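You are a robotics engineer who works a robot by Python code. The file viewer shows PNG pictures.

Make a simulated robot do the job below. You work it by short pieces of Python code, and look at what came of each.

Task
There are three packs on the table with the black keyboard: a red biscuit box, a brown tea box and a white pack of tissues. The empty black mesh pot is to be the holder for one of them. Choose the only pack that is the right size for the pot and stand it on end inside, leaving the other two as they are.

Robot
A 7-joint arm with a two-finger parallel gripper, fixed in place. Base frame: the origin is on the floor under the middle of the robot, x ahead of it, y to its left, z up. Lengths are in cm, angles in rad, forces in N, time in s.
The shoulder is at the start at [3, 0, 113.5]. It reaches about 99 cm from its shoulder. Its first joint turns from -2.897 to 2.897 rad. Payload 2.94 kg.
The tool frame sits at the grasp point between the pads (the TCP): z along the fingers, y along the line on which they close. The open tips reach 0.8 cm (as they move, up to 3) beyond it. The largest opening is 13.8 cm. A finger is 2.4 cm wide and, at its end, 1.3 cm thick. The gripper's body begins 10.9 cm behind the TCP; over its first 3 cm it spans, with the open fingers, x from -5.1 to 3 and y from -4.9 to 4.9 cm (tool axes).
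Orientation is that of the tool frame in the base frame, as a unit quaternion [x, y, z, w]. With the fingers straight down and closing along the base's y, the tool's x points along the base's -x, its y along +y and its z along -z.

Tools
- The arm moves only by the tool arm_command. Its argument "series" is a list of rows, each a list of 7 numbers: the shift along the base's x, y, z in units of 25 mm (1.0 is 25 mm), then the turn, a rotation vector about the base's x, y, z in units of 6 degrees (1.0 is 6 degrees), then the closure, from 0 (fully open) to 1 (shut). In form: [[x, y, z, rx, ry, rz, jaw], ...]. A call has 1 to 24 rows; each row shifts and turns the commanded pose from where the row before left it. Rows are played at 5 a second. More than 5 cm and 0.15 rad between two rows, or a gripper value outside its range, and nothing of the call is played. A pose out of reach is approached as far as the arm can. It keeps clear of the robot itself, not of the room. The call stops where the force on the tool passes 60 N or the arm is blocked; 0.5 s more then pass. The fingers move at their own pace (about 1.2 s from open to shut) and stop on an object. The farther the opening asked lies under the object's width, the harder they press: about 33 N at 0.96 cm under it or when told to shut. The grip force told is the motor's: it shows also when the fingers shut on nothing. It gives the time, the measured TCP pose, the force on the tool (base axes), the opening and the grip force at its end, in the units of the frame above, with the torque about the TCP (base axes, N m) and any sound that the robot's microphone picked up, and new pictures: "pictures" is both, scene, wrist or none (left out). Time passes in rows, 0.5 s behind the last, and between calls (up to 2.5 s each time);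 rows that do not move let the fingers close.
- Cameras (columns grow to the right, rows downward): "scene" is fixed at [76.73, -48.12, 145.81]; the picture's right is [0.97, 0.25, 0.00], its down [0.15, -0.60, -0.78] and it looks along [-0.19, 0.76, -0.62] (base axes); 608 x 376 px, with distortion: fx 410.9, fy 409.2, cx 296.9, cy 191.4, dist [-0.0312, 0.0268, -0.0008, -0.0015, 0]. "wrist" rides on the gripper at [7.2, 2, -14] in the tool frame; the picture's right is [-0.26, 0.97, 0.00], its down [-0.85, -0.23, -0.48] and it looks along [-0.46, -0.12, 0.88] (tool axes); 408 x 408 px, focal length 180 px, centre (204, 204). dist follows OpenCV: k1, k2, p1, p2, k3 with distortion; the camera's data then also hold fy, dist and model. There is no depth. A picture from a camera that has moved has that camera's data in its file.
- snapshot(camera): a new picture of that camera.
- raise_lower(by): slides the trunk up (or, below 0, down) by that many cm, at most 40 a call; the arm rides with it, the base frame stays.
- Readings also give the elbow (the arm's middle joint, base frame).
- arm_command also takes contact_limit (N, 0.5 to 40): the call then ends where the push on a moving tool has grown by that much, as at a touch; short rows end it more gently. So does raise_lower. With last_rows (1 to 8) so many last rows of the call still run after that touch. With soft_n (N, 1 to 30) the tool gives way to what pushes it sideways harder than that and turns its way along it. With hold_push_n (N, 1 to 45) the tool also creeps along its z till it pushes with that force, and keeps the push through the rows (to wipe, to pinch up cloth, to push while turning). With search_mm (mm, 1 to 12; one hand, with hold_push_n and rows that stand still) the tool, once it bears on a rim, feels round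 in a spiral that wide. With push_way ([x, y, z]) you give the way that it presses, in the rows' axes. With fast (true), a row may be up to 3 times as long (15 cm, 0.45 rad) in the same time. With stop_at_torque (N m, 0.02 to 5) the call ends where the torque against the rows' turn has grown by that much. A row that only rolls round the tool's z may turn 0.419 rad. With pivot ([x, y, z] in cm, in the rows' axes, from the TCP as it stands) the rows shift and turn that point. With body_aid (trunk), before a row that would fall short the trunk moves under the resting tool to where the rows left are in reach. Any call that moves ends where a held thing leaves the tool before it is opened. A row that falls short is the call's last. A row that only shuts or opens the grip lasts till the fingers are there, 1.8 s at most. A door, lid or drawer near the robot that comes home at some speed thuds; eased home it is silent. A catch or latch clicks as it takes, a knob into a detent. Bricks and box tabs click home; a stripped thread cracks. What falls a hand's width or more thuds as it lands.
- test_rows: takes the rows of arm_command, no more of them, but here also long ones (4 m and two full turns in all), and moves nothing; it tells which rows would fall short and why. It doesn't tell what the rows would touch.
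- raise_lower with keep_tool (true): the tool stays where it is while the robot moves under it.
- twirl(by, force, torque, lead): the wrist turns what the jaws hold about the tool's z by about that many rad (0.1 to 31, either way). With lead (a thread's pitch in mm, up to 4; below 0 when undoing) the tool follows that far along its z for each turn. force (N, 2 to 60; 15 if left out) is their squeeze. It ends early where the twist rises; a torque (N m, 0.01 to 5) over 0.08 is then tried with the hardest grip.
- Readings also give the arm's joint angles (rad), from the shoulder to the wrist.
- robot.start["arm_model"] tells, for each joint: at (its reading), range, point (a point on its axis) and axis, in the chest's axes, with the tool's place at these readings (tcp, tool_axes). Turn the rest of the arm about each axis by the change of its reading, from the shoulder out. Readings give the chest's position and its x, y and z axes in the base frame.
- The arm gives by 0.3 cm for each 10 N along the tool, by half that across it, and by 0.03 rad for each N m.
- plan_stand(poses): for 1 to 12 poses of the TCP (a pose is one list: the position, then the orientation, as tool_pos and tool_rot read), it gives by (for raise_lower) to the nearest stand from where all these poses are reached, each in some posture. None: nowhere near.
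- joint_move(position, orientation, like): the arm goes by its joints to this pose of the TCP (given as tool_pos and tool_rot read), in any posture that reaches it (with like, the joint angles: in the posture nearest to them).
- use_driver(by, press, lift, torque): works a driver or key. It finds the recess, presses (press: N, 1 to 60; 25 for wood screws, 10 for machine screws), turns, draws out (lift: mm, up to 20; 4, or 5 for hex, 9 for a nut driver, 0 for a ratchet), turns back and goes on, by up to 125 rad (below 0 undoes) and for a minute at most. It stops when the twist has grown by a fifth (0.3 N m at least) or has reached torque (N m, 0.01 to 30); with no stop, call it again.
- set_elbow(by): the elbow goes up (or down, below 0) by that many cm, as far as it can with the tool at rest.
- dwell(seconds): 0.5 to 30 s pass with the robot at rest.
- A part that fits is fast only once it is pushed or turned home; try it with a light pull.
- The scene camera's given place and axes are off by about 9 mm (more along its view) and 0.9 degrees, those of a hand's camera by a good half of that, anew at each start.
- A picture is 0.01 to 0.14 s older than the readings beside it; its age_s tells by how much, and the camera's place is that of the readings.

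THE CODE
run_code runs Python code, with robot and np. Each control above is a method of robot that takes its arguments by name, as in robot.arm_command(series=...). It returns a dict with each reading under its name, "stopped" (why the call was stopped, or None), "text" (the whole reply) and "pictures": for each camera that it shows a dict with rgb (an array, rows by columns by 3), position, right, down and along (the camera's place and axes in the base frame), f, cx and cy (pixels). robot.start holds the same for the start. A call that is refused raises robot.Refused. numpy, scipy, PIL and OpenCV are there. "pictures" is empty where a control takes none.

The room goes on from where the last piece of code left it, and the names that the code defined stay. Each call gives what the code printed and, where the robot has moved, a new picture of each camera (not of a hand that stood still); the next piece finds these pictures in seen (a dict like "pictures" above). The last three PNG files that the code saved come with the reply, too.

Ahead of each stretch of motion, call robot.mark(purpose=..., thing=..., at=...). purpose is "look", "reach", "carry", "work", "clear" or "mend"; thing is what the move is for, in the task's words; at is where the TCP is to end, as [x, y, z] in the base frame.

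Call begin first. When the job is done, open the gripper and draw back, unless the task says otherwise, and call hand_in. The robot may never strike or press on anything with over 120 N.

Request:
begin()

```text
The code runs in /workdir/runs/start0.
time: 0.0
tool_pos: [34.21, 37.36, 111.99]
tool_rot: [0.0, 1.0, 0.0, 0.0]
ft_force: [-0.3, -0.2, 0.1]
wrist_torque: [-0.01, 0.01, 0.0]
grip_width: 13.79
finger_force: 0.0
joint angles: [-0.895, 0.314, -0.03, 1.567, 0.01, 1.26, 0.864]
elbow: [11.99, 11.14, 146.65]
trunk travel left (down, up): [-35.5, 9.8]
chest position: [-0.09, 0.0, 113.54]
chest axes: [[1.0, 0.0004, 0.0], [-0.0004, 1.0, 0.0], [0.0, 0.0, 1.0]]
at 0 s; pictures: scene, wrist
```

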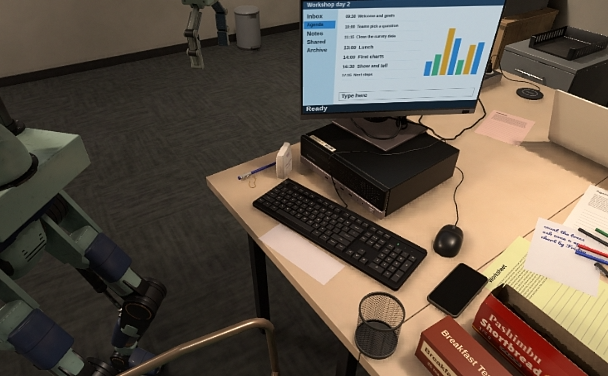

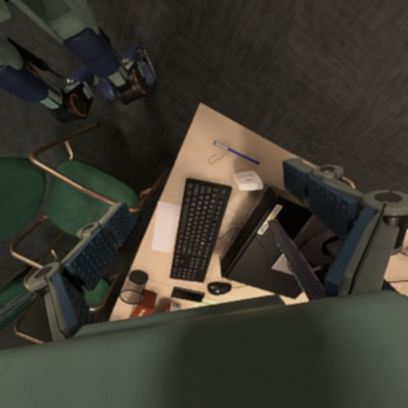

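```python
from PIL import Image
import cv2
print(robot.start.keys())
for k,v in robot.start.items():
    if k not in('pictures',): print(k,v)
P0=robot.start['pictures']
for c,p in P0.items():
    print(c,{k:v for k,v in p.items() if k!='rgb'})
def up(img,name,s=3,box=None):
    im=Image.fromarray(np.asarray(img).astype(np.uint8))
    if box: im=im.crop(box)
    im=im.resize((int(im.width*s),int(im.height*s)),Image.BICUBIC); im.save(name)
up(P0['scene']['rgb'],'s.png',3)
up(P0['wrist']['rgb'],'w.png',3)
```

```text
dict_keys(['stopped', 'text', 'time', 'tool_pos', 'tool_rot', 'ft_force', 'wrist_torque', 'grip_width', 'finger_force', 'joint angles', 'elbow', 'trunk travel left (down, up)', 'chest position', 'chest axes', 'pictures', 'arm_model'])
stopped None
text time: 0.0
tool_pos: [34.21, 37.36, 111.99]
tool_rot: [0.0, 1.0, 0.0, 0.0]
ft_force: [-0.3, -0.2, 0.1]
wrist_torque: [-0.01, 0.01, 0.0]
grip_width: 13.79
finger_force: 0.0
joint angles: [-0.895, 0.314, -0.03, 1.567, 0.01, 1.26, 0.864]
elbow: [11.99, 11.14, 146.65]
trunk travel left (down, up): [-35.5, 9.8]
chest position: [-0.09, 0.0, 113.54]
chest axes: [[1.0, 0.0004, 0.0], [-0.0004, 1.0, 0.0], [0.0, 0.0, 1.0]]
time 0.0
tool_pos [34.21, 37.36, 111.99]
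tool_rot [0.0, 1.0, 0.0, 0.0]
ft_force [-0.3, -0.2, 0.1]
wrist_torque [-0.01, 0.01, 0.0]
grip_width 13.79
finger_force 0.0
joint angles [-0.895, 0.314, -0.03, 1.567, 0.01, 1.26, 0.864]
elbow [11.99, 11.14, 146.65]
trunk travel left (down, up) [-35.5, 9.8]
chest position [-0.09, 0.0, 113.54]
chest axes [[1.0, 0.0004, 0.0], [-0.0004, 1.0, 0.0], [0.0, 0.0, 1.0]]
arm_model {'at': [-0.89605, 0.31468, -0.03037, 1.56765, 0.00977, 1.25943, 0.86376], 'range': [[-2.86234, 2.86234], [-1.46608, 2.05949], [-2.56563, 2.56563], [0.03491, 2.56563], [-2.86234, 2.86234], [-2.00713, 2.00713], [-3.00197, 3.00197]], 'point': [[3.0, 0.0, -14.0], [3.0, 0.0, 0.0], [5.09, 2.61, 10.27], [12.07, 11.18, 33.17], [19.65, 20.1, 33.0], [34.36, 37.34, 25.71], [34.36, 37.34, 18.71]], 'axis': [[0.0, 0.0, -1.0], [-0.7809, 0.6247, 0.0], [0.1934, 0.2417, 0.9509], [-0.7625, 0.6469, -0.0094], [0.618, 0.724, -0.3064], [-0.7606, 0.6492, 0.0], [0.0, 0.0, -1.0]], 'slides': [False, False, False, False, False, False, False], 'tcp': [34.36, 37.34, -1.49], 'tool_axes': [[-1.0, -0.0004, 0.0], [-0.0004, 1.0, 0.0], [0.0, 0.0, -1.0]]}
scene {'position': array([ 76.73, -48.12, 145.81]), 'right': array([0.9694, 0.2455, 0.    ]), 'down': array([ 0.1525, -0.602 , -0.7838]), 'along': array([-0.1925,  0.7598, -0.621 ]), 'f': 410.9, 'cx': 296.9, 'cy': 191.4, 'fy': 409.2, 'dist': array([-0.0312,  0.0268, -0.0008, -0.0015,  0.    ]), 'model': 'radial', 'age_s': 0.059}
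wrist {'position': array([ 27.13,  39.39, 126.03]), 'right': array([ 2.616e-01,  9.652e-01, -1.000e-04]), 'down': array([ 0.8487, -0.2299,  0.4764]), 'along': array([ 0.4598, -0.1247, -0.8792]), 'f': 180.2, 'cx': 204.0, 'cy': 204.0, 'age_s': 0.025}
at 0 s; pictures: s.png, w.png
```

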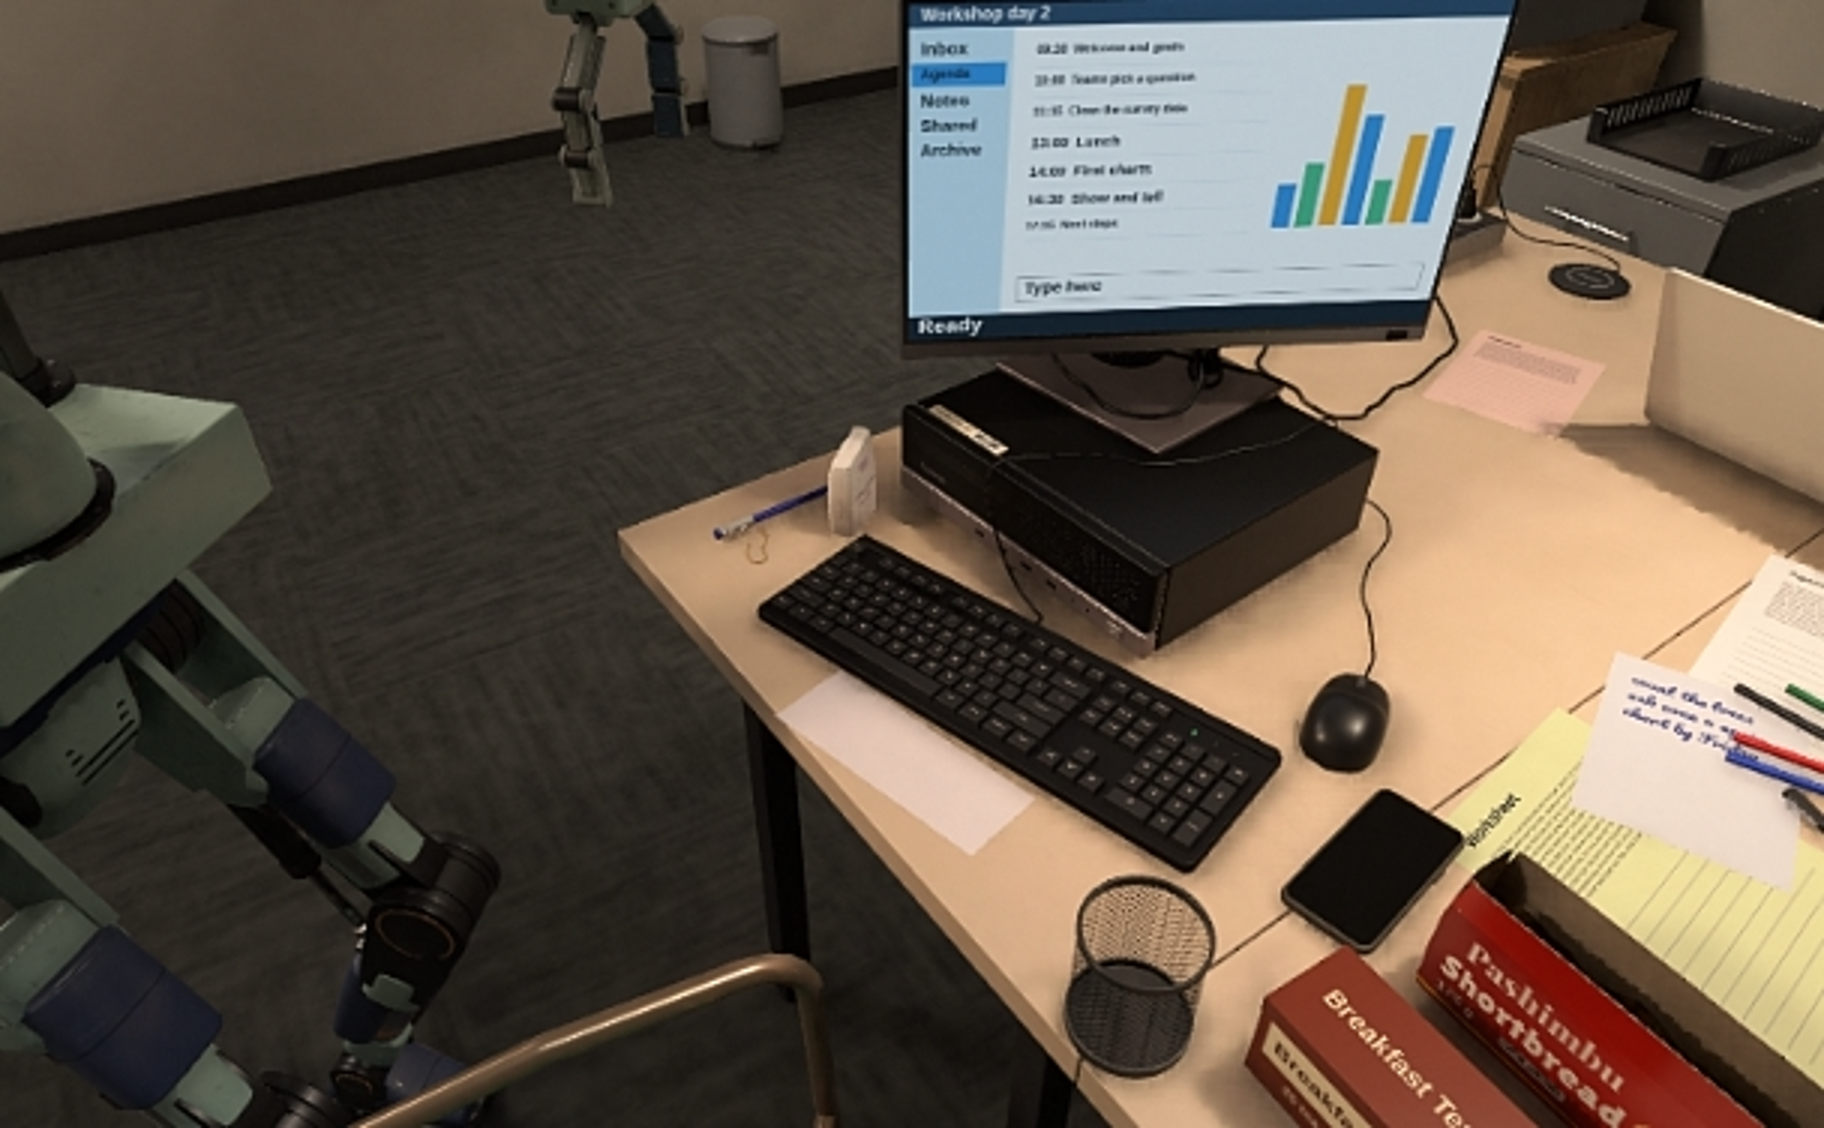

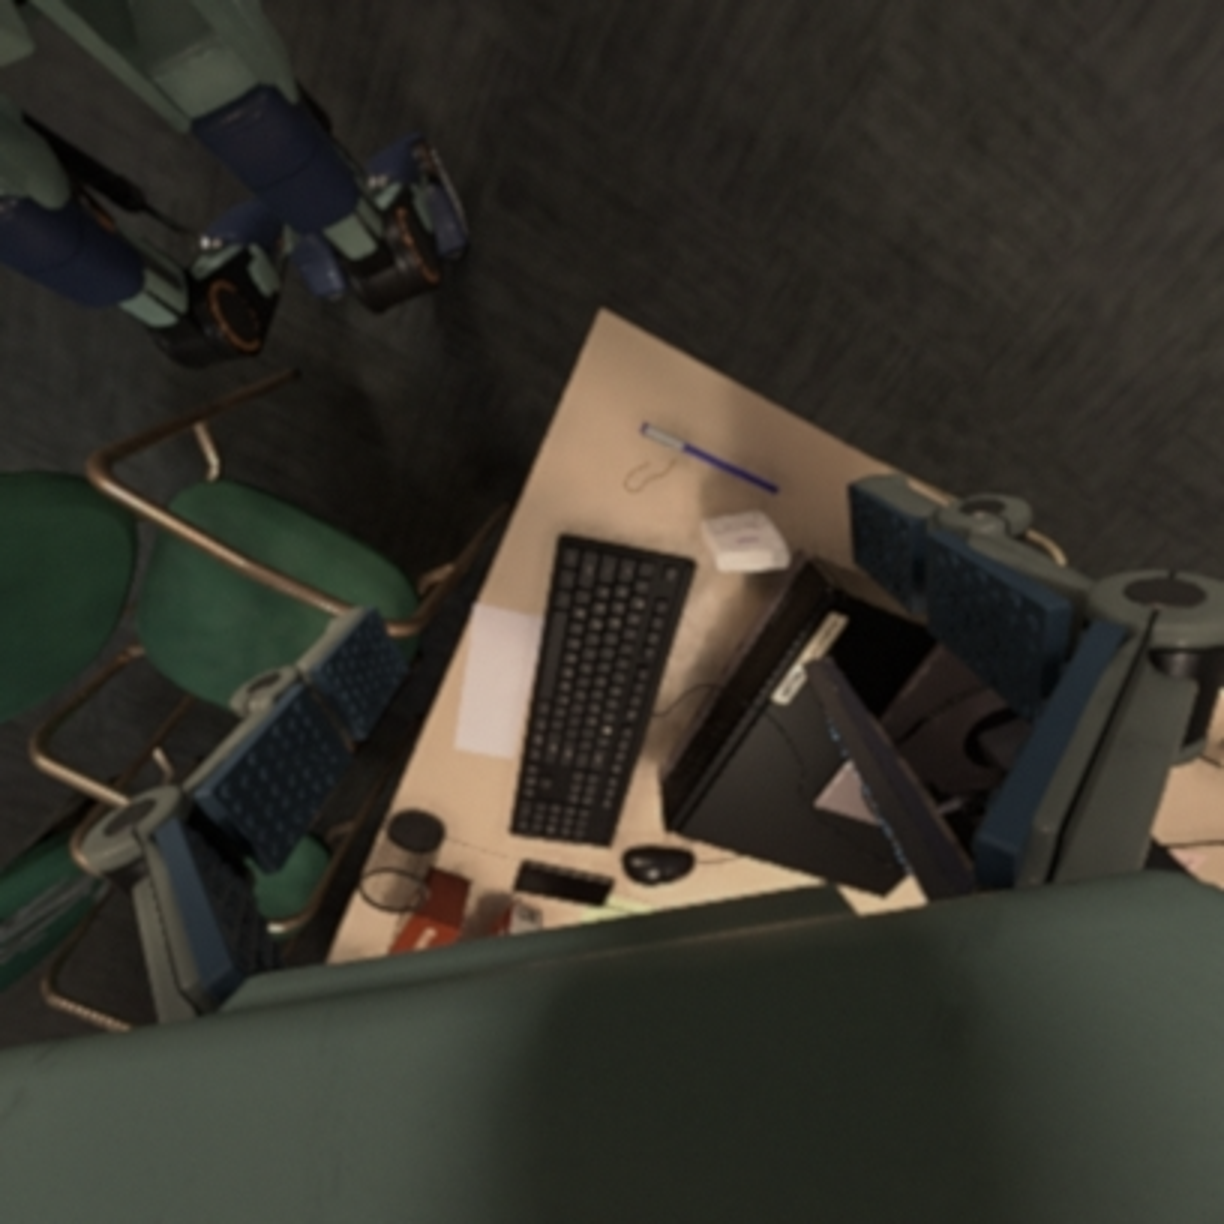

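```python
from scipy.spatial.transform import Rotation as Rot
def ray(p,uv):
    u,v=uv
    if 'dist' in p:
        K=np.array([[p['f'],0,p['cx']],[0,p['fy'],p['cy']],[0,0,1]])
        x,y=cv2.undistortPoints(np.array([[[u,v]]],float),K,np.array(p['dist']))[0,0]
    else:
        x=(u-p['cx'])/p['f']; y=(v-p['cy'])/p['f']
    d=x*np.array(p['right'])+y*np.array(p['down'])+np.array(p['along'])
    return np.array(p['position']),d/np.linalg.norm(d)
def proj(p,X):
    X=np.atleast_2d(X)-np.array(p['position'])
    c=np.stack([X@np.array(p['right']),X@np.array(p['down']),X@np.array(p['along'])],1)
    if 'dist' in p:
        K=np.array([[p['f'],0,p['cx']],[0,p['fy'],p['cy']],[0,0,1]])
        return cv2.projectPoints(c,np.zeros(3),np.zeros(3),K,np.array(p['dist']))[0][:,0]
    return np.stack([c[:,0]/c[:,2]*p['f']+p['cx'],c[:,1]/c[:,2]*p['f']+p['cy']],1)
def tri(*obs):
    A=np.zeros((3,3));b=np.zeros(3);rs=[]
    for p,uv in obs:
        o,d=ray(p,uv);M=np.eye(3)-np.outer(d,d);A+=M;b+=M@o;rs.append((o,M))
    X=np.linalg.solve(A,b)
    return X.round(2),[round(float(np.linalg.norm(M@(X-o))),2) for o,M in rs]
def onz(p,uv,z):
    o,d=ray(p,uv);return (o+d*(z-o[2])/d[2]).round(2)
S=P0['scene'];W=P0['wrist']
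f3=lambda u,v:((u+.5)/3-.5,(v+.5)/3-.5)
for n,a,b in [('table corner',(620,532),(602,308)),('paper',(973,854),(457,747)),('paper2',(778,714),(476,603)),('pen',(716,534),(643,429)),('kb',(1190,868),(512,832)),('potbase',(1128,1018),(416,831)),('potrim',(1145,934),(394,889)),('mouse',(1345,720),(658,865)),('pack top',(850,448),(752,555)),('pc corner',(1165,572),(672,828))]:
    print(n,tri((S,f3(*a)),(W,f3(*b))))
up(S['rgb'],'s.png',12,(255,130,315,195))
up(W['rgb'],'w.png',12,(215,150,285,215))
up(S['rgb'],'s2.png',6,(340,270,500,376))
```

```text
table corner (array([26.61, 39.05, 74.4 ]), [0.66, 0.66])
paper (array([67.96,  8.43, 74.53]), [0.56, 0.56])
paper2 (array([49.63, 18.55, 74.61]), [0.69, 0.69])
pen (array([36.56, 39.96, 75.25]), [0.44, 0.44])
kb (array([83.31, 10.16, 75.48]), [0.47, 0.47])
potbase (array([80.15, -2.63, 75.16]), [0.6, 0.6])
potrim (array([80.08, -2.52, 83.88]), [0.61, 0.61])
mouse (array([94.57, 27.9 , 75.82]), [0.29, 0.29])
pack top (array([48.11, 46.67, 82.48]), [0.6, 0.6])
pc corner (array([78.6 , 32.83, 83.77]), [0.63, 0.63])
at 0 s; pictures: s.png, w.png, s2.png
```

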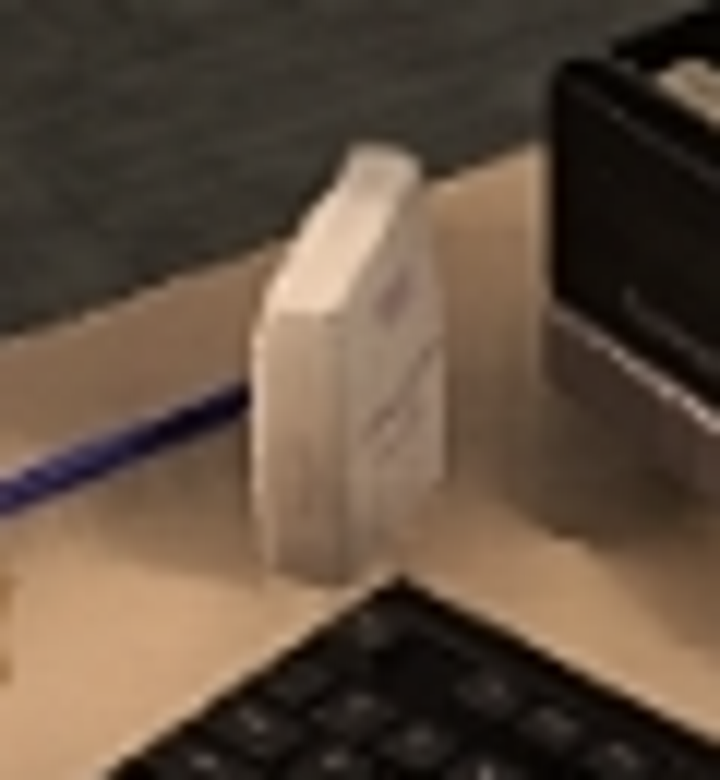

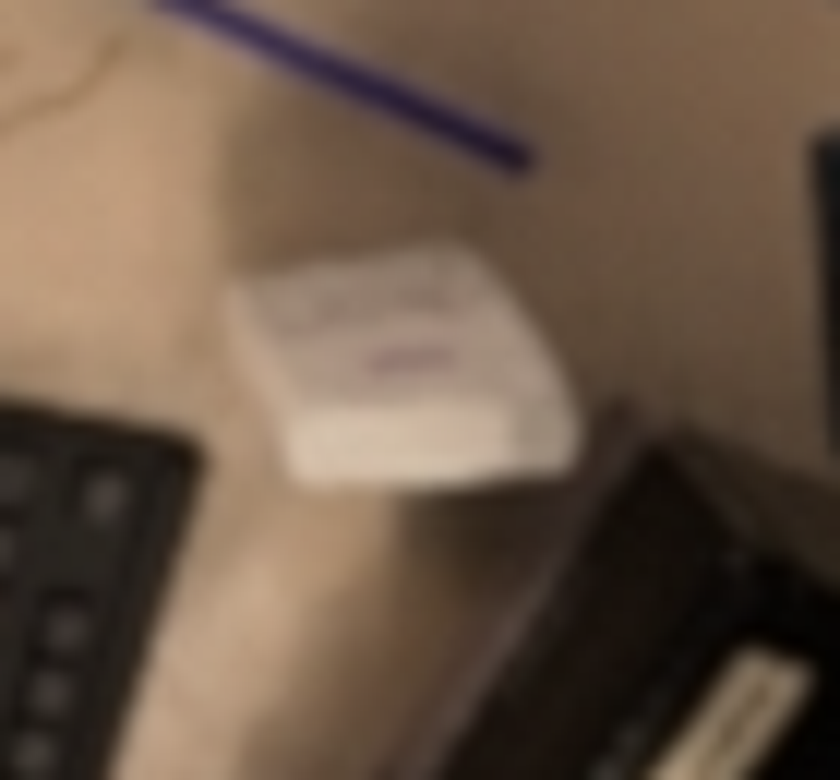

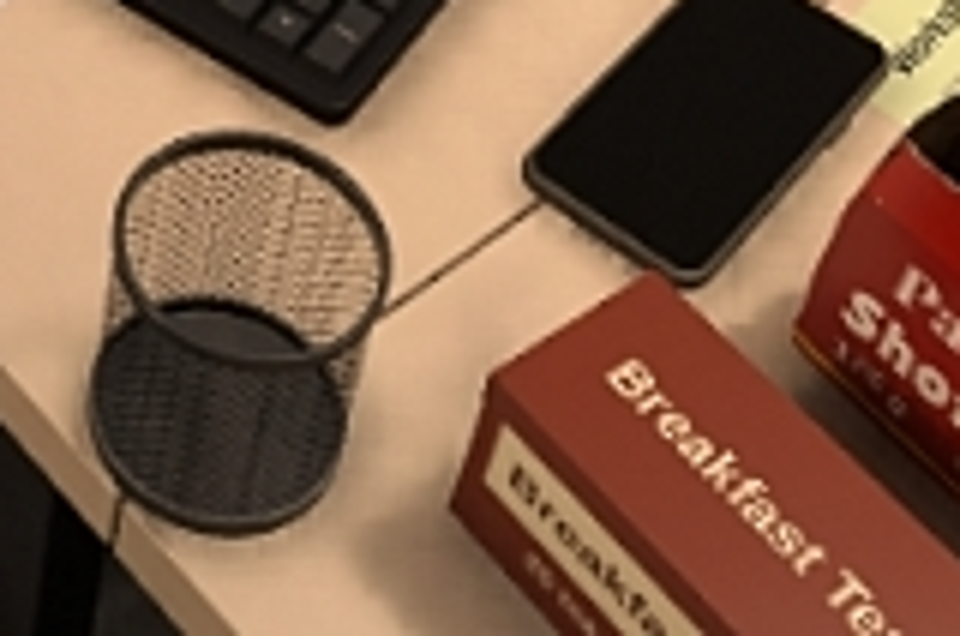

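```python
def cz(u,v,s,box): return ((u+.5)/s-.5+box[0],(v+.5)/s-.5+box[1])
sb=(255,130);wb=(215,150)
for n,a,b in [('top near -x',(270,312),(288,410)),('top near +x',(338,312),(298,485)),('top far +x',(420,165),(570,470)),('top far -x',(355,148),(578,410)),('kink -x',(335,195),(505,400)),('bottom near -x',(268,575),(228,285))]:
    print(n,tri((S,cz(*a,12,sb)),(W,cz(*b,12,wb))))
for uv in [(228,285),(460,243)]: print('w bottom',onz(W,cz(*uv,12,wb),74.5))
for uv in [(288,410),(298,485),(570,470),(578,410),(505,400)]: print('w top',onz(W,cz(*uv,12,wb),83))
for uv in [(268,575),(345,585),(445,475)]: print('s bottom',onz(S,cz(*uv,12,sb),74.5))
b2=(340,270)
for uv in [(113,232),(392,270),(240,130),(275,370)]: print('rim',onz(S,cz(*uv,6,b2),84))
for uv in [(88,400),(348,420),(210,295),(225,535)]: print('base',onz(S,cz(*uv,6,b2),74.8))
for z in (80,81,82):
  print('tea',onz(S,cz(452,505,6,b2),74.5),onz(S,cz(488,378,6,b2),z),onz(S,cz(652,270,6,b2),z))
```

```text
top near -x (array([47.21, 43.76, 82.01]), [0.56, 0.56])
top near +x (array([48.9 , 43.65, 82.34]), [0.57, 0.57])
top far +x (array([49.53, 49.23, 83.16]), [0.42, 0.42])
top far -x (array([47.97, 49.43, 83.37]), [0.3, 0.3])
kink -x (array([47.73, 48.15, 82.72]), [0.39, 0.39])
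bottom near -x (array([46.92, 43.62, 74.42]), [0.6, 0.6])
w bottom [46.34 43.29 74.5 ]
w bottom [46.77 48.99 74.5 ]
w top [46.24 43.37 83.  ]
w top [48.03 43.27 83.  ]
w top [49.22 49.01 83.  ]
w top [47.86 49.34 83.  ]
w top [47.23 47.86 83.  ]
s bottom [47.34 44.07 74.5 ]
s bottom [49.27 44.14 74.5 ]
s bottom [50.44 49.22 74.5 ]
rim [76.52 -2.51 84.  ]
rim [84.67 -1.86 84.  ]
rim [79.83  2.2  84.  ]
rim [81.6  -6.05 84.  ]
base [76.57 -2.35 74.8 ]
base [84.75 -1.06 74.8 ]
base [79.97  2.56 74.8 ]
base [81.32 -5.97 74.8 ]
tea [88.13 -3.08 74.5 ] [88.18 -2.07 80.  ] [93.11  3.09 80.  ]
tea [88.13 -3.08 74.5 ] [88.01 -2.77 81.  ] [92.87  2.31 81.  ]
tea [88.13 -3.08 74.5 ] [87.83 -3.47 82.  ] [92.62  1.53 82.  ]
at 0 s; pictures: none, as the robot has not moved
```

```python
for n,a,b in [('mon bl',(903,358),(812,662)),('pc top left',(903,408),(835,590)),('pc bottom left',(903,490),(800,555)),('sticker a',(932,408),(840,618)),('sticker b',(1003,452),(783,700)),('stand',(1158,452),(816,803))]:
    print(n,tri((S,f3(*a)),(W,f3(*b))))
X=tri((S,f3(903,358)),(W,f3(812,662)))[0]
print('mon br',onz(S,f3(1422,340),X[2]))
print('kb corners',[onz(S,f3(*uv),76.3) for uv in [(862,536),(757,610),(1283,752)]])
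s=robot.snapshot(camera='scene')['pictures']['scene']
up(s['rgb'],'s.png',10,(165,0,255,80))
up(W['rgb'],'w.png',5,(230,140,408,320))
```

```text
mon bl (array([53.16, 48.11, 92.11]), [0.32, 0.32])
pc top left (array([52.11, 52.67, 84.18]), [0.27, 0.27])
pc bottom left (array([52.41, 52.27, 74.98]), [0.08, 0.08])
sticker a (array([54.92, 52.85, 84.44]), [0.32, 0.32])
sticker b (array([62.9 , 47.  , 84.23]), [0.37, 0.37])
stand (array([76.74, 48.64, 85.31]), [0.44, 0.44])
mon br [99.38 64.11 92.11]
kb corners [array([50.99, 42.05, 76.3 ]), array([44.95, 29.24, 76.3 ]), array([89.88, 22.95, 76.3 ])]
at 0 s; pictures: s.png, w.png
```

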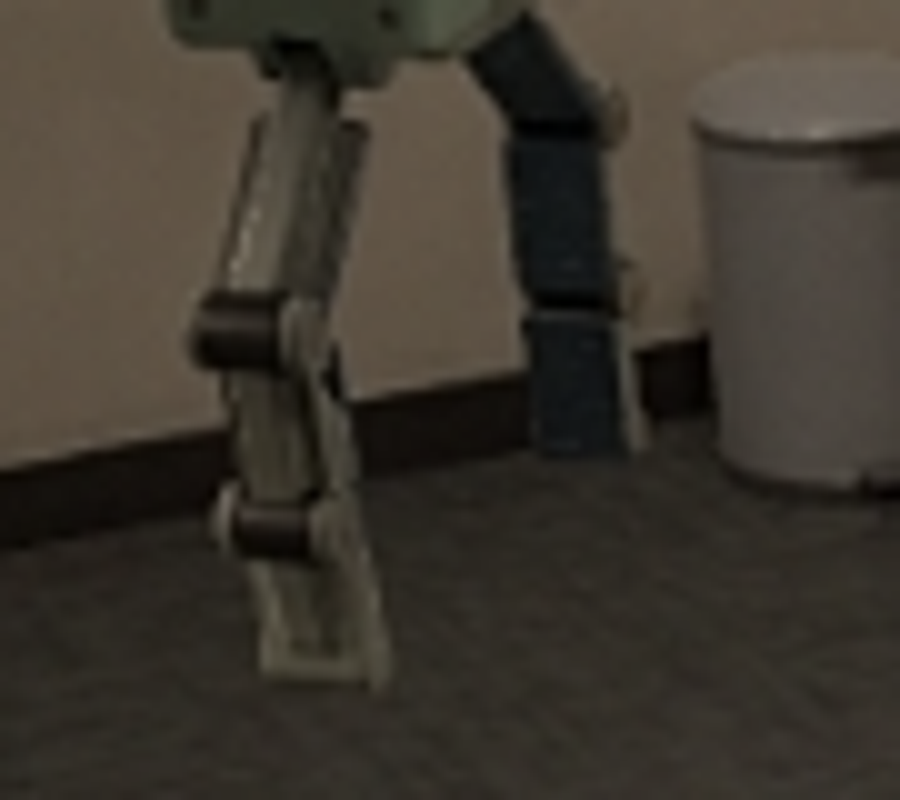

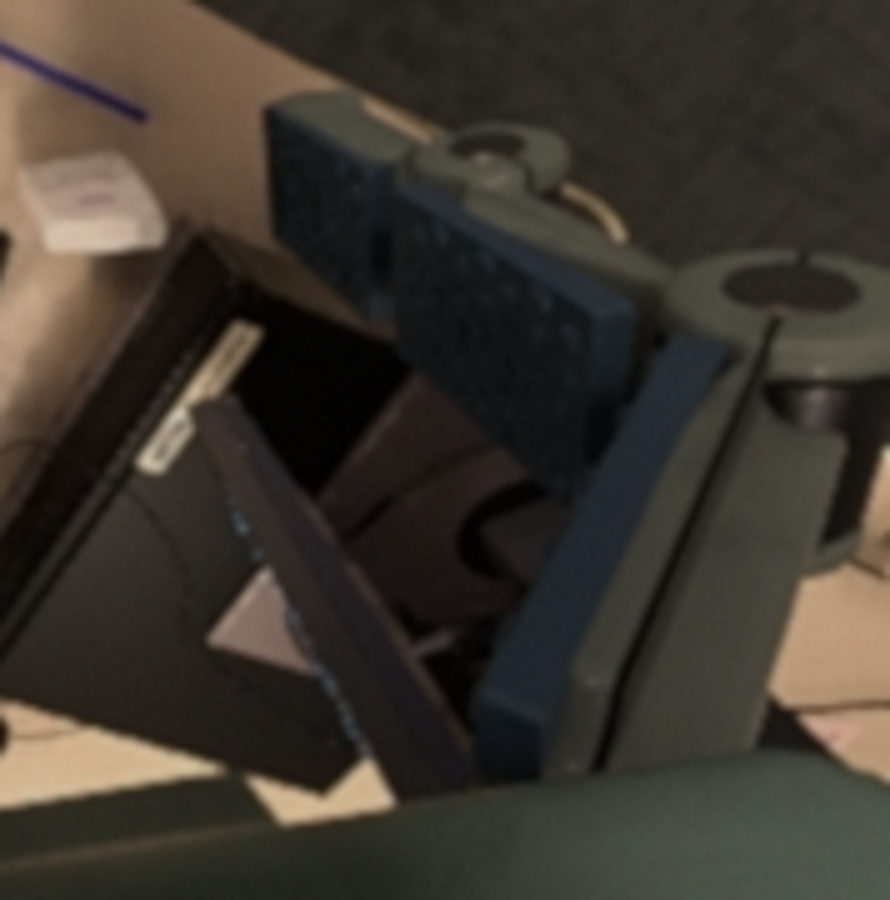

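```python
def plane(p,a,b):
    o,d1=ray(p,a);_,d2=ray(p,b);n=np.cross(d1,d2);return n/np.linalg.norm(n)
d=np.cross(plane(S,f3(903,358),f3(903,0)),plane(W,cz(192,410,5,(230,140)),cz(398,800,5,(230,140))));print('monitor edge dir',d/d[2])
def toolR(head_deg,tilt_deg):
    h=np.radians(head_deg);t=np.radians(tilt_deg)
    u=np.array([np.cos(h),np.sin(h),0]);Z=np.array([0,0,1.])
    z=u*np.sin(t)-Z*np.cos(t);x=-u*np.cos(t)-Z*np.sin(t)
    return Rot.from_matrix(np.stack([x,np.cross(z,x),z],1))
def ease(n):
    t=np.arange(1,n+1)/n;return t*t*(3-2*t)
def rows_from(p0,R0,ps,Rs,js):
    rows=[];p=np.array(p0,float);R=R0
    for q,Q,j in zip(ps,Rs,js):
        rows.append([*((np.array(q)-p)/2.5),*((Q*R.inv()).as_rotvec()/np.radians(6)),float(j)]);p=np.array(q);R=Q
    return [[float(v) for v in r] for r in rows]
def line(p0,R0,p1,R1,n,j0,j1):
    s=ease(n);rv=(R1*R0.inv()).as_rotvec();p0=np.array(p0,float);p1=np.array(p1,float)
    return rows_from(p0,R0,[p0+(p1-p0)*k for k in s],[Rot.from_rotvec(rv*k)*R0 for k in s],[j0+(j1-j0)*k for k in s])
cur=robot.start
pose=lambda r:(np.array(r['tool_pos'],float),Rot.from_quat(r['tool_rot']))
Rg=toolR(82,27);G=np.array([48.1,46.3,83.5]);pre=G-10*Rg.as_matrix()[:,2]
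rows=line(*pose(cur),pre,Rg,17,0,0.58)
print(pre,np.abs(np.array(rows)).max(0))
print(robot.test_rows(series=rows)['text'])
Rp=toolR(10,27)
print(robot.plan_stand(poses=[[*G,*Rg.as_quat()],[80.3,-2.3,84,*Rp.as_quat()],[80.3,-2.3,97,*Rp.as_quat()]])['text'])
for h in (20,30,40,50):
    Rp=toolR(h,27)
    print(h,robot.plan_stand(poses=[[80.3,-2.3,84,*Rp.as_quat()],[80.3,-2.3,97,*Rp.as_quat()]])['text'])
```

```text
monitor edge dir [-0.00145231 -0.01390237  1.        ]
[47.46816734 41.80427705 92.41006524] [0.4673956  0.15667592 0.69025945 0.28341241 0.32602868 1.18049764
 0.58      ]
every row is in reach
by: 0.0
20 by: 0.0
30 by: 0.0
40 by: None
50 by: None
at 0 s; pictures: scene, wrist
```

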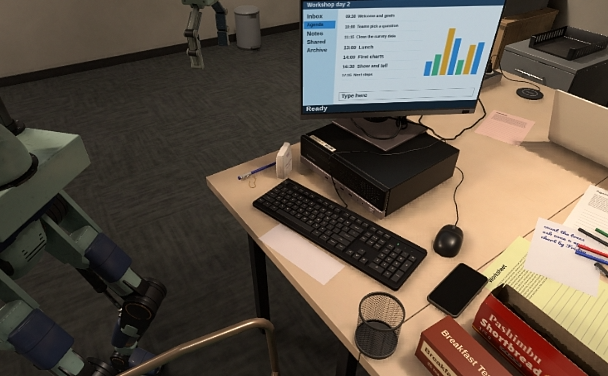

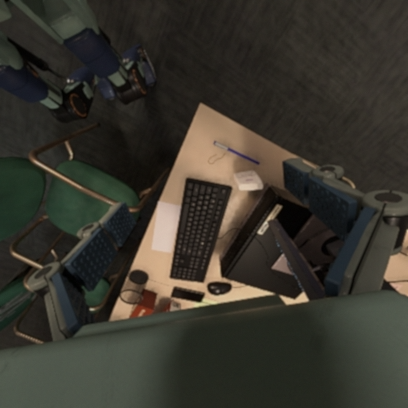

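```python
robot.mark(purpose='reach',thing='white pack of tissues',at=[float(v) for v in pre])
cur=robot.arm_command(series=rows,pictures='both');print(cur['text'])
r1=cur;S1=cur['pictures']['scene'];W1=cur['pictures']['wrist']
up(S1['rgb'],'s.png',5,(200,0,380,200));up(W1['rgb'],'w.png',3)
```

```text
time: 3.9
tool_pos: [47.69, 41.77, 92.42]
tool_rot: [-0.638, 0.734, 0.154, 0.175]
ft_force: [0.2, 0.3, -0.5]
wrist_torque: [-0.04, 0.0, -0.01]
grip_width: 5.8
finger_force: 0.1
joint angles: [-0.239, 0.74, 0.497, 1.693, 0.066, 0.457, -0.918]
elbow: [28.51, 8.05, 138.15]
joints allow a turn about the tool's z of: [4.712, -2.967]
trunk travel left (down, up): [-35.5, 9.8]
chest position: [-0.09, 0.01, 113.54]
chest axes: [[1.0, 0.0, 0.0], [0.0, 1.0, -0.0002], [0.0, 0.0002, 1.0]]
at 4 s; pictures: scene, wrist, s.png, w.png
```

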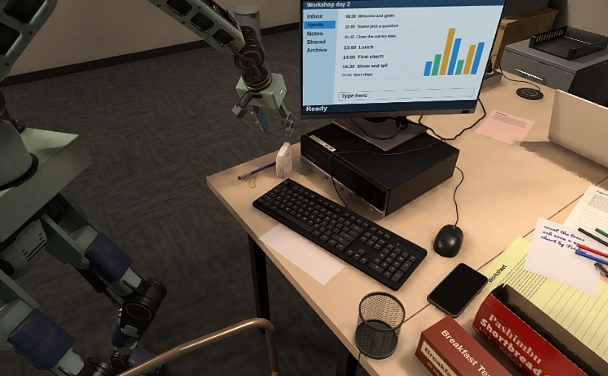

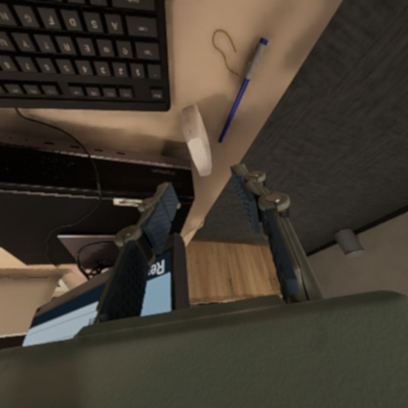

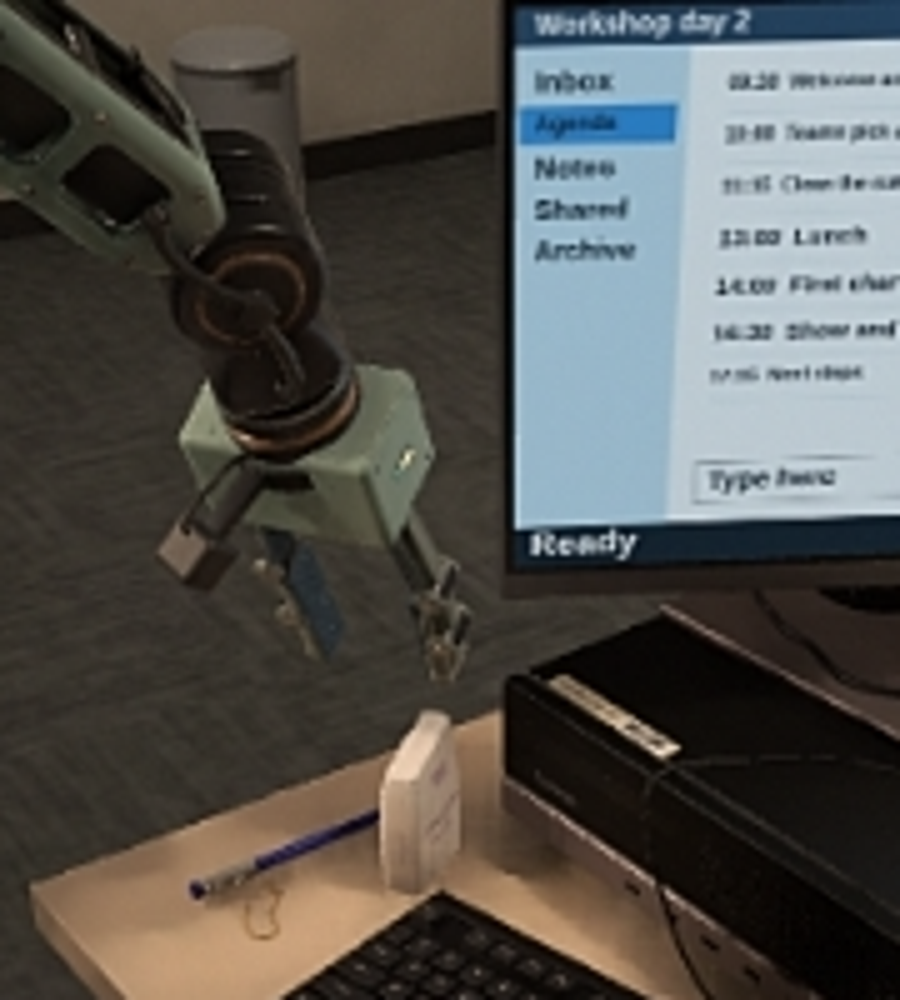

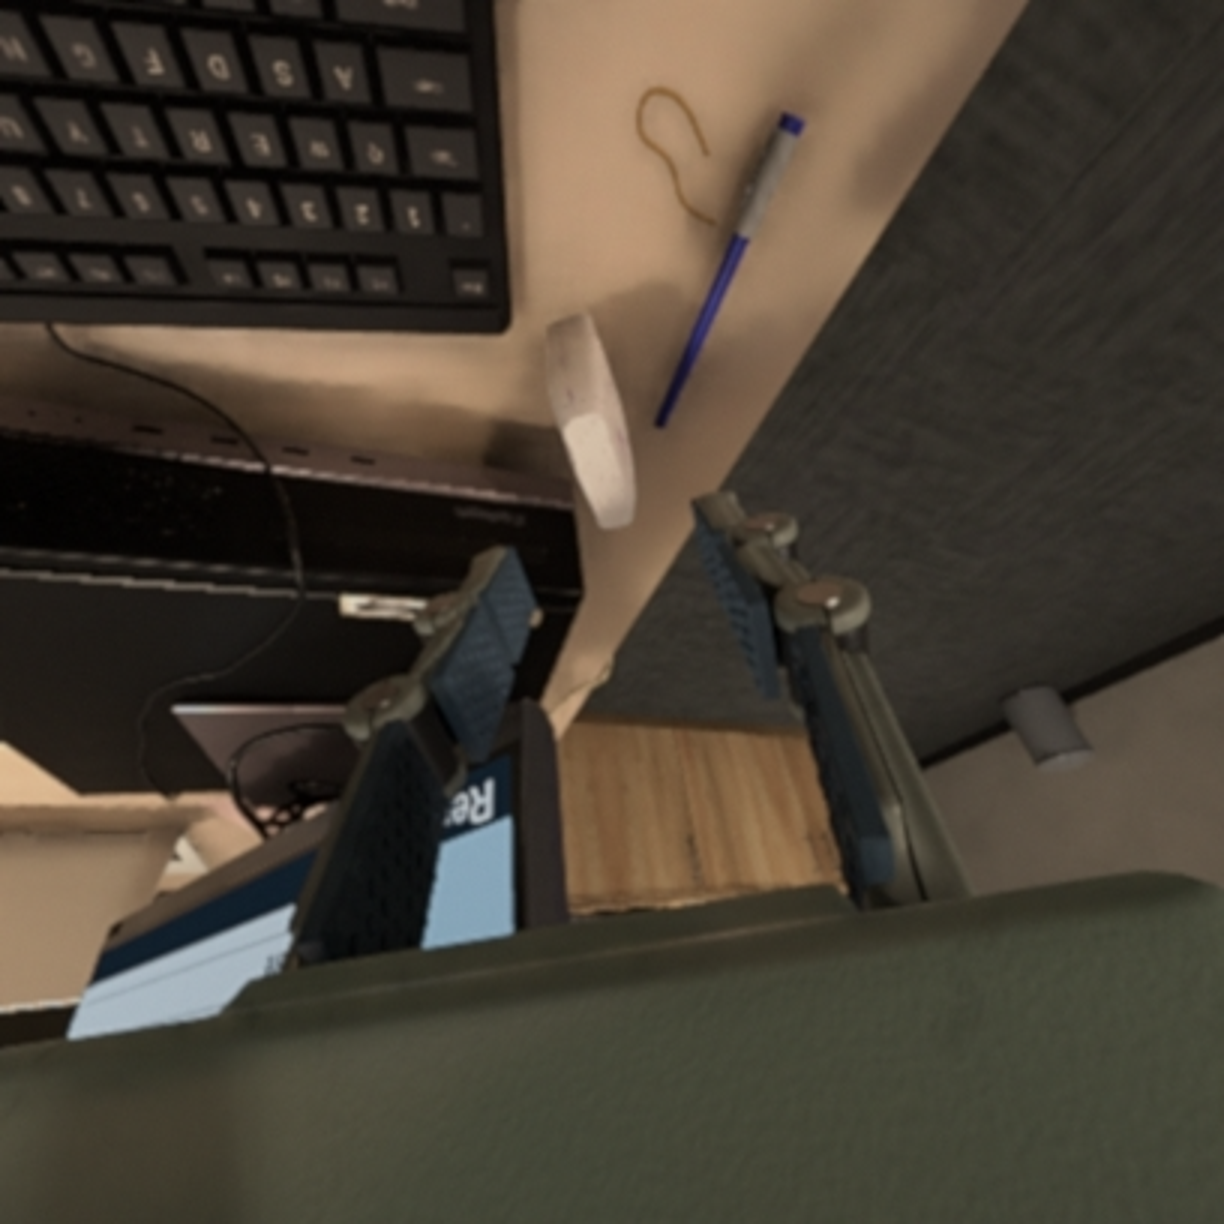

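```python
def avg(cam,n=6):
    ps=[robot.snapshot(camera=cam)['pictures'][cam] for _ in range(n)]
    p=dict(ps[-1]);p['rgb']=np.mean([q['rgb'].astype(float) for q in ps],0);return p
S1=avg('scene');W1=avg('wrist')
g=lambda im,k=0.65:255*(np.asarray(im)/255.)**k
up(g(S1['rgb']),'s.png',12,(230,100,320,195));up(g(W1['rgb']),'w.png',8,(140,90,290,230));up(g(W['rgb']),'w0.png',6,(100,90,320,250))
```

```text
at 4 s; pictures: s.png, w.png, w0.png
```

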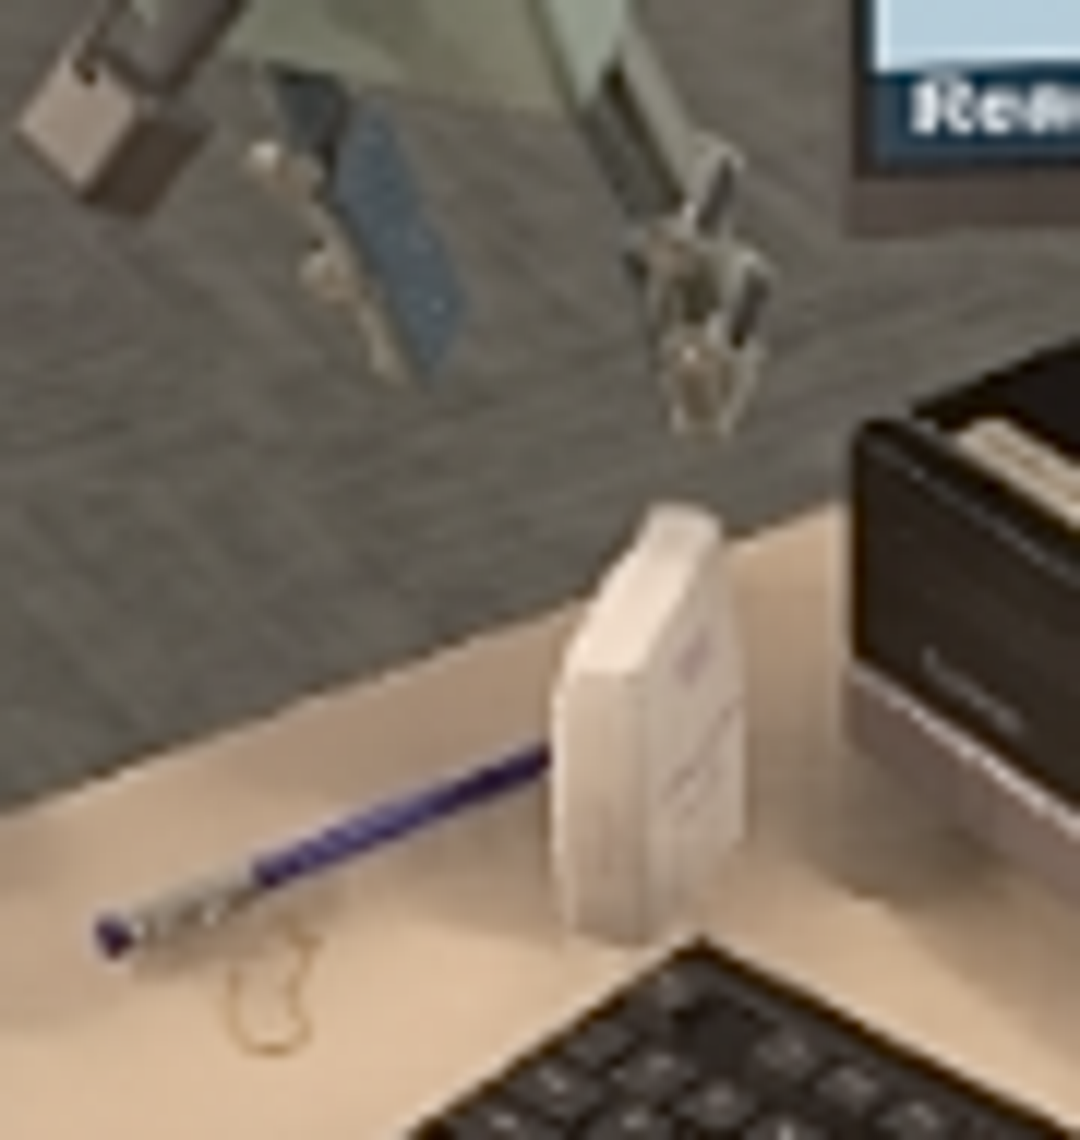

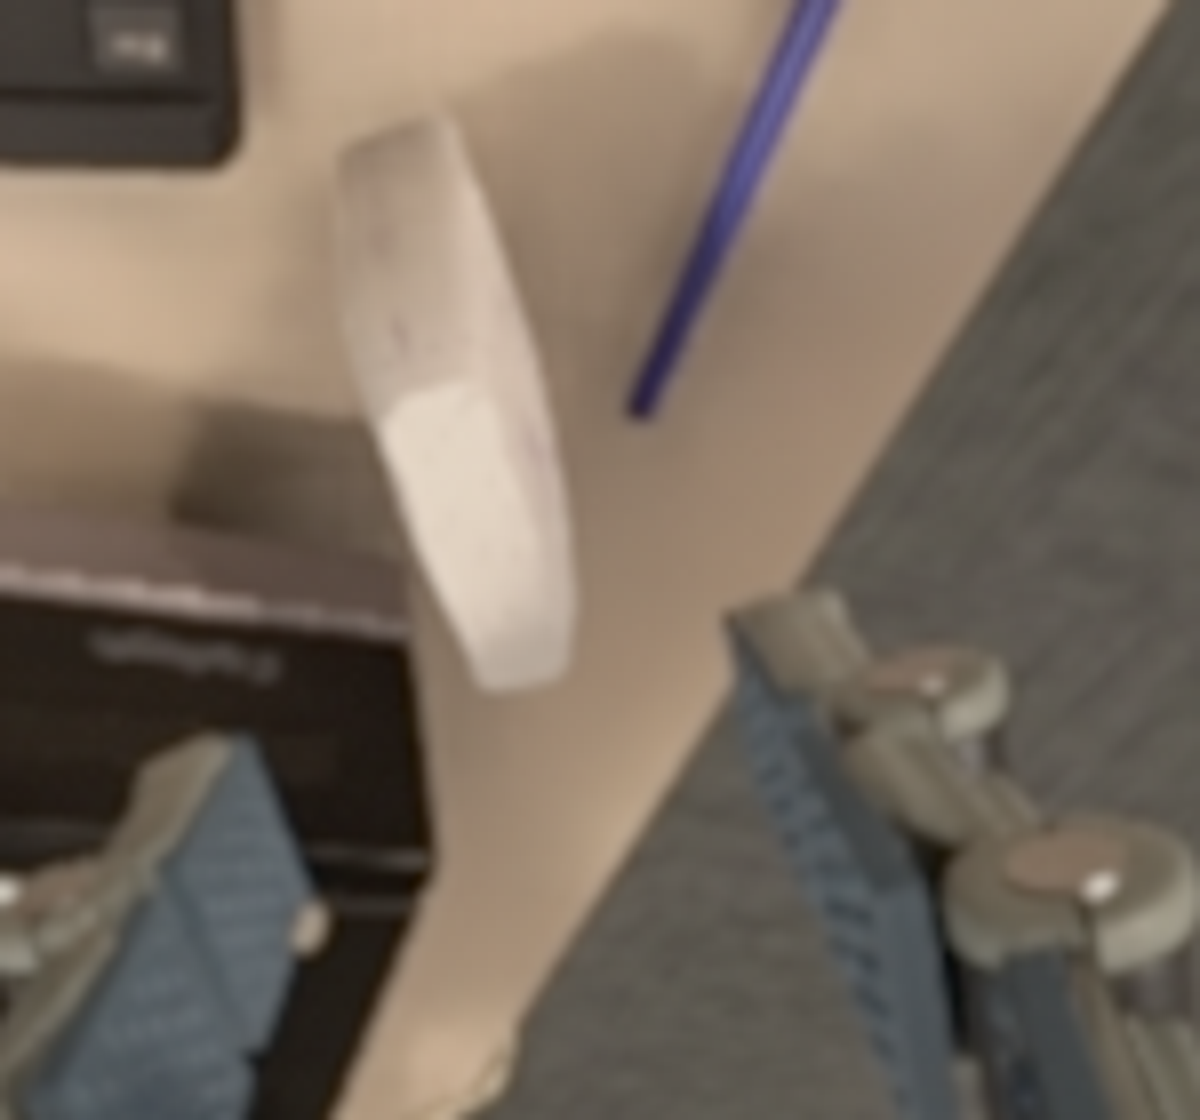

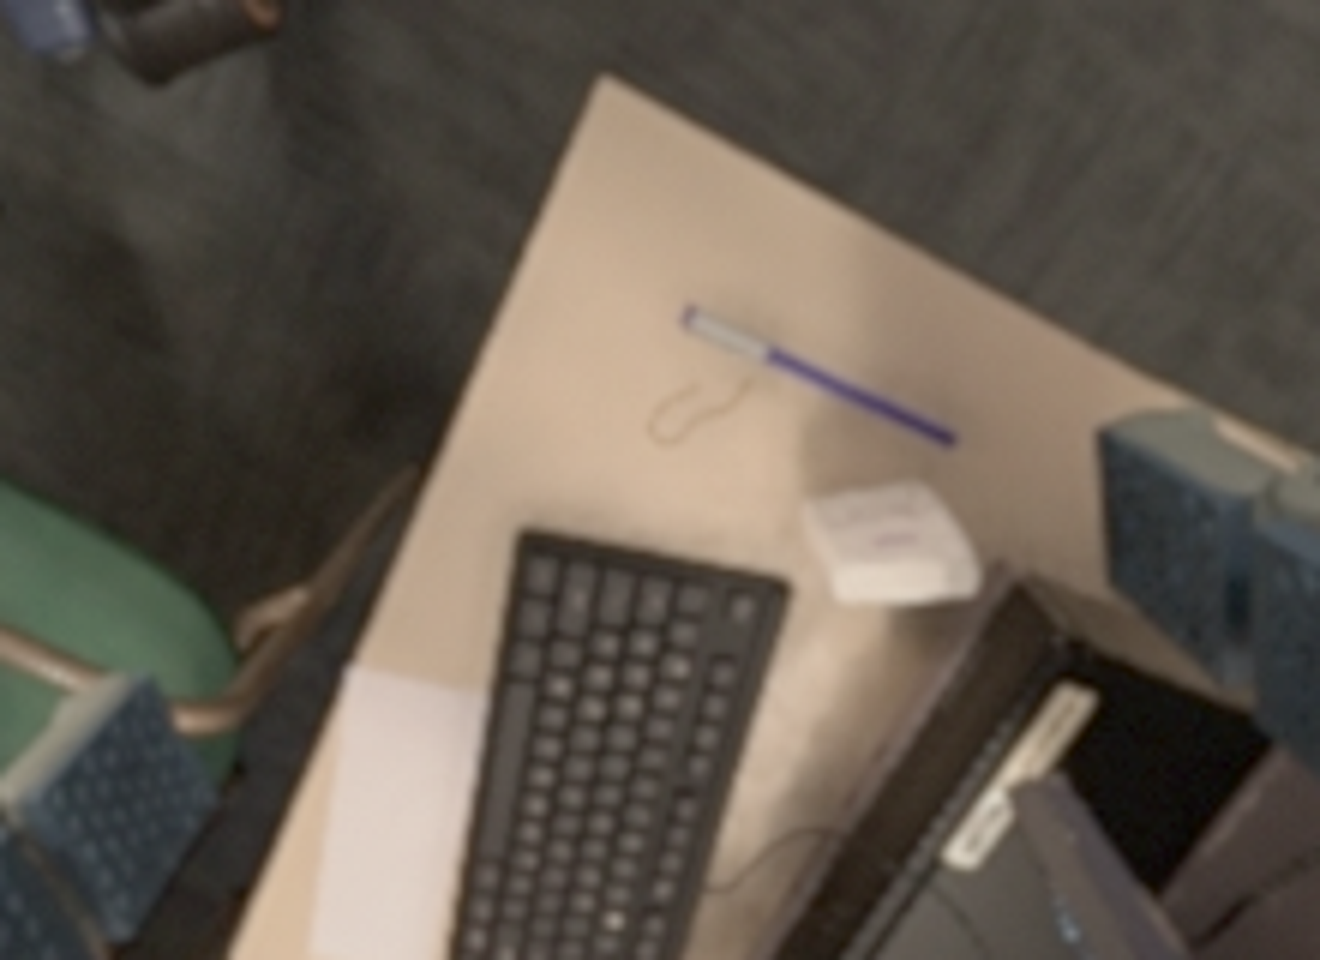

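```python
from scipy.optimize import least_squares
views={'S':(S,None),'W0':(W,pose(robot.start)),'W1':(W1,pose(r1))}
def corr(name,x):
    p,tp=views[name];q=dict(p)
    if tp is None:
        dR=Rot.from_rotvec(x[0:3]);dp=x[3:6]
    else:
        dR=Rot.from_rotvec(tp[1].apply(x[6:9]));dp=tp[1].apply(x[9:12])
    for k in('right','down','along'): q[k]=dR.apply(np.array(p[k]))
    q['position']=np.array(p['position'])+dp;return q
s12=lambda u,v:cz(u,v,12,(230,100));w8=lambda u,v:cz(u,v,8,(140,90));w6=lambda u,v:cz(u,v,6,(100,90));w12=lambda u,v:cz(u,v,12,wb)
pts={
'corner':{'S':f3(620,532),'W0':w6(605,70)},
'paper':{'S':f3(973,854),'W0':f3(457,747)},
'paper2':{'S':f3(778,714),'W0':w6(350,665)},
'penend':{'S':s12(113,936),'W0':w6(689,316),'W1':f3(791,124)},
'penmid':{'S':s12(255,877),'W0':w6(768,355),'W1':f3(739,238)},
'pentip':{'W0':w6(955,441),'W1':w8(638,418)},
'band':{'S':s12(272,1051),'W0':w6(662,441),'W1':f3(655,90)},
'esc':{'S':s12(672,988),'W0':w6(742,607),'W1':w8(137,44)},
'potbase':{'S':cz(219,413,6,b2),'W0':f3(416,831)},
'potrim':{'S':cz(253,249,6,b2),'W0':f3(394,889)},
'stand':{'S':f3(1158,452),'W0':f3(816,803),'W1':f3(172,709)},
'tn-x':{'S':s12(570,670),'W0':w12(288,410),'W1':w8(478,383)},
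'tn+x':{'S':s12(640,672),'W0':w12(298,485),'W1':w8(385,405)},
'tf+x':{'S':s12(720,520),'W0':w12(570,470),'W1':w8(485,692)},
'tf-x':{'S':s12(655,508),'W0':w12(578,410),'W1':w8(568,678)},
'bn-x':{'S':s12(568,932),'W0':w12(228,285),'W1':w8(447,112)},
'bn+x':{'S':s12(648,942),'W1':w8(338,155)},
}
# tool-frame points: (view, pose, fn(extra)->xyz, uv)
tp0=pose(robot.start);tp1=pose(r1)
tool=[('W0',tp0,lambda e:[e[1],6.9,.8],w6(1097,432)),('W0',tp0,lambda e:[-e[1],6.9,.8],w6(1110,585)),
('W0',tp0,lambda e:[e[1],-6.9,.8],w6(150,678)),('W0',tp0,lambda e:[-e[1],-6.9,.8],w6(220,805)),
('W1',tp1,lambda e:[e[1],2.9,e[0]],w8(722,610)),('W1',tp1,lambda e:[e[1],-2.9,e[0]],w8(250,735)),('W1',tp1,lambda e:[-e[1],-2.9,e[0]],w8(315,895)),
('S',tp1,lambda e:[e[1],2.9,e[0]],s12(435,385)),('S',tp1,lambda e:[-e[1],2.9,e[0]],s12(470,305)),('S',tp1,lambda e:[e[1],-2.9,e[0]],s12(668,430))]
def ba(ne=2,e0=(2.7,1.15)):
    names=list(pts)
    X0=np.array([tri(*[(views[v][0],uv) for v,uv in pts[n].items()])[0] for n in names])
    def res(x):
        C={v:corr(v,x) for v in views};e=x[12:12+ne];X=x[12+ne:].reshape(-1,3);r=[]
        for n,P in zip(names,X):
            for v,uv in pts[n].items(): r+=list((proj(C[v],P)[0]-uv)/0.6)
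        for v,tp,fn,uv in tool: r+=list((proj(C[v],tp[0]+tp[1].apply(fn(e)))[0]-uv)/0.9)
        r+=list(x[0:3]/0.01)+list(x[3:6]/0.7)+list(x[6:9]/0.006)+list(x[9:12]/0.35)
        return np.array(r)
    o=least_squares(res,np.r_[np.zeros(12),e0,X0.ravel()],loss='soft_l1')
    x=o.x;print('cost',o.cost,'n',len(o.fun),'max',np.abs(o.fun).max());print(x[:12+ne].round(3))
    return x,dict(zip(names,x[12+ne:].reshape(-1,3)))
xc,XP=ba()
for n,P in XP.items(): print(n,P.round(2))
```

```text
cost 18.728345356408212 n 120 max 2.867146719906752
[-7.000e-03  5.000e-03 -4.000e-03 -6.400e-02 -1.048e+00 -8.300e-02
 -3.000e-03 -0.000e+00 -1.000e-03 -5.590e-01 -2.230e-01  6.490e-01
  3.385e+00  1.164e+00]
corner [26.46 38.81 73.31]
paper [68.14  7.96 73.42]
paper2 [49.73 18.08 73.65]
penend [36.74 39.82 74.18]
penmid [39.4  42.93 74.19]
pentip [45.72 50.83 74.13]
band [41.5  36.85 73.82]
esc [50.94 39.19 75.63]
potbase [80.49 -3.08 74.  ]
potrim [80.47 -2.96 82.74]
stand [77.01 48.42 84.39]
tn-x [47.42 43.54 81.31]
tn+x [48.96 43.28 81.4 ]
tf+x [49.67 48.91 82.43]
tf-x [48.13 49.15 82.57]
bn-x [47.04 43.29 73.55]
bn+x [49.18 43.02 73.81]
at 4 s; pictures: none, as the robot has not moved
```

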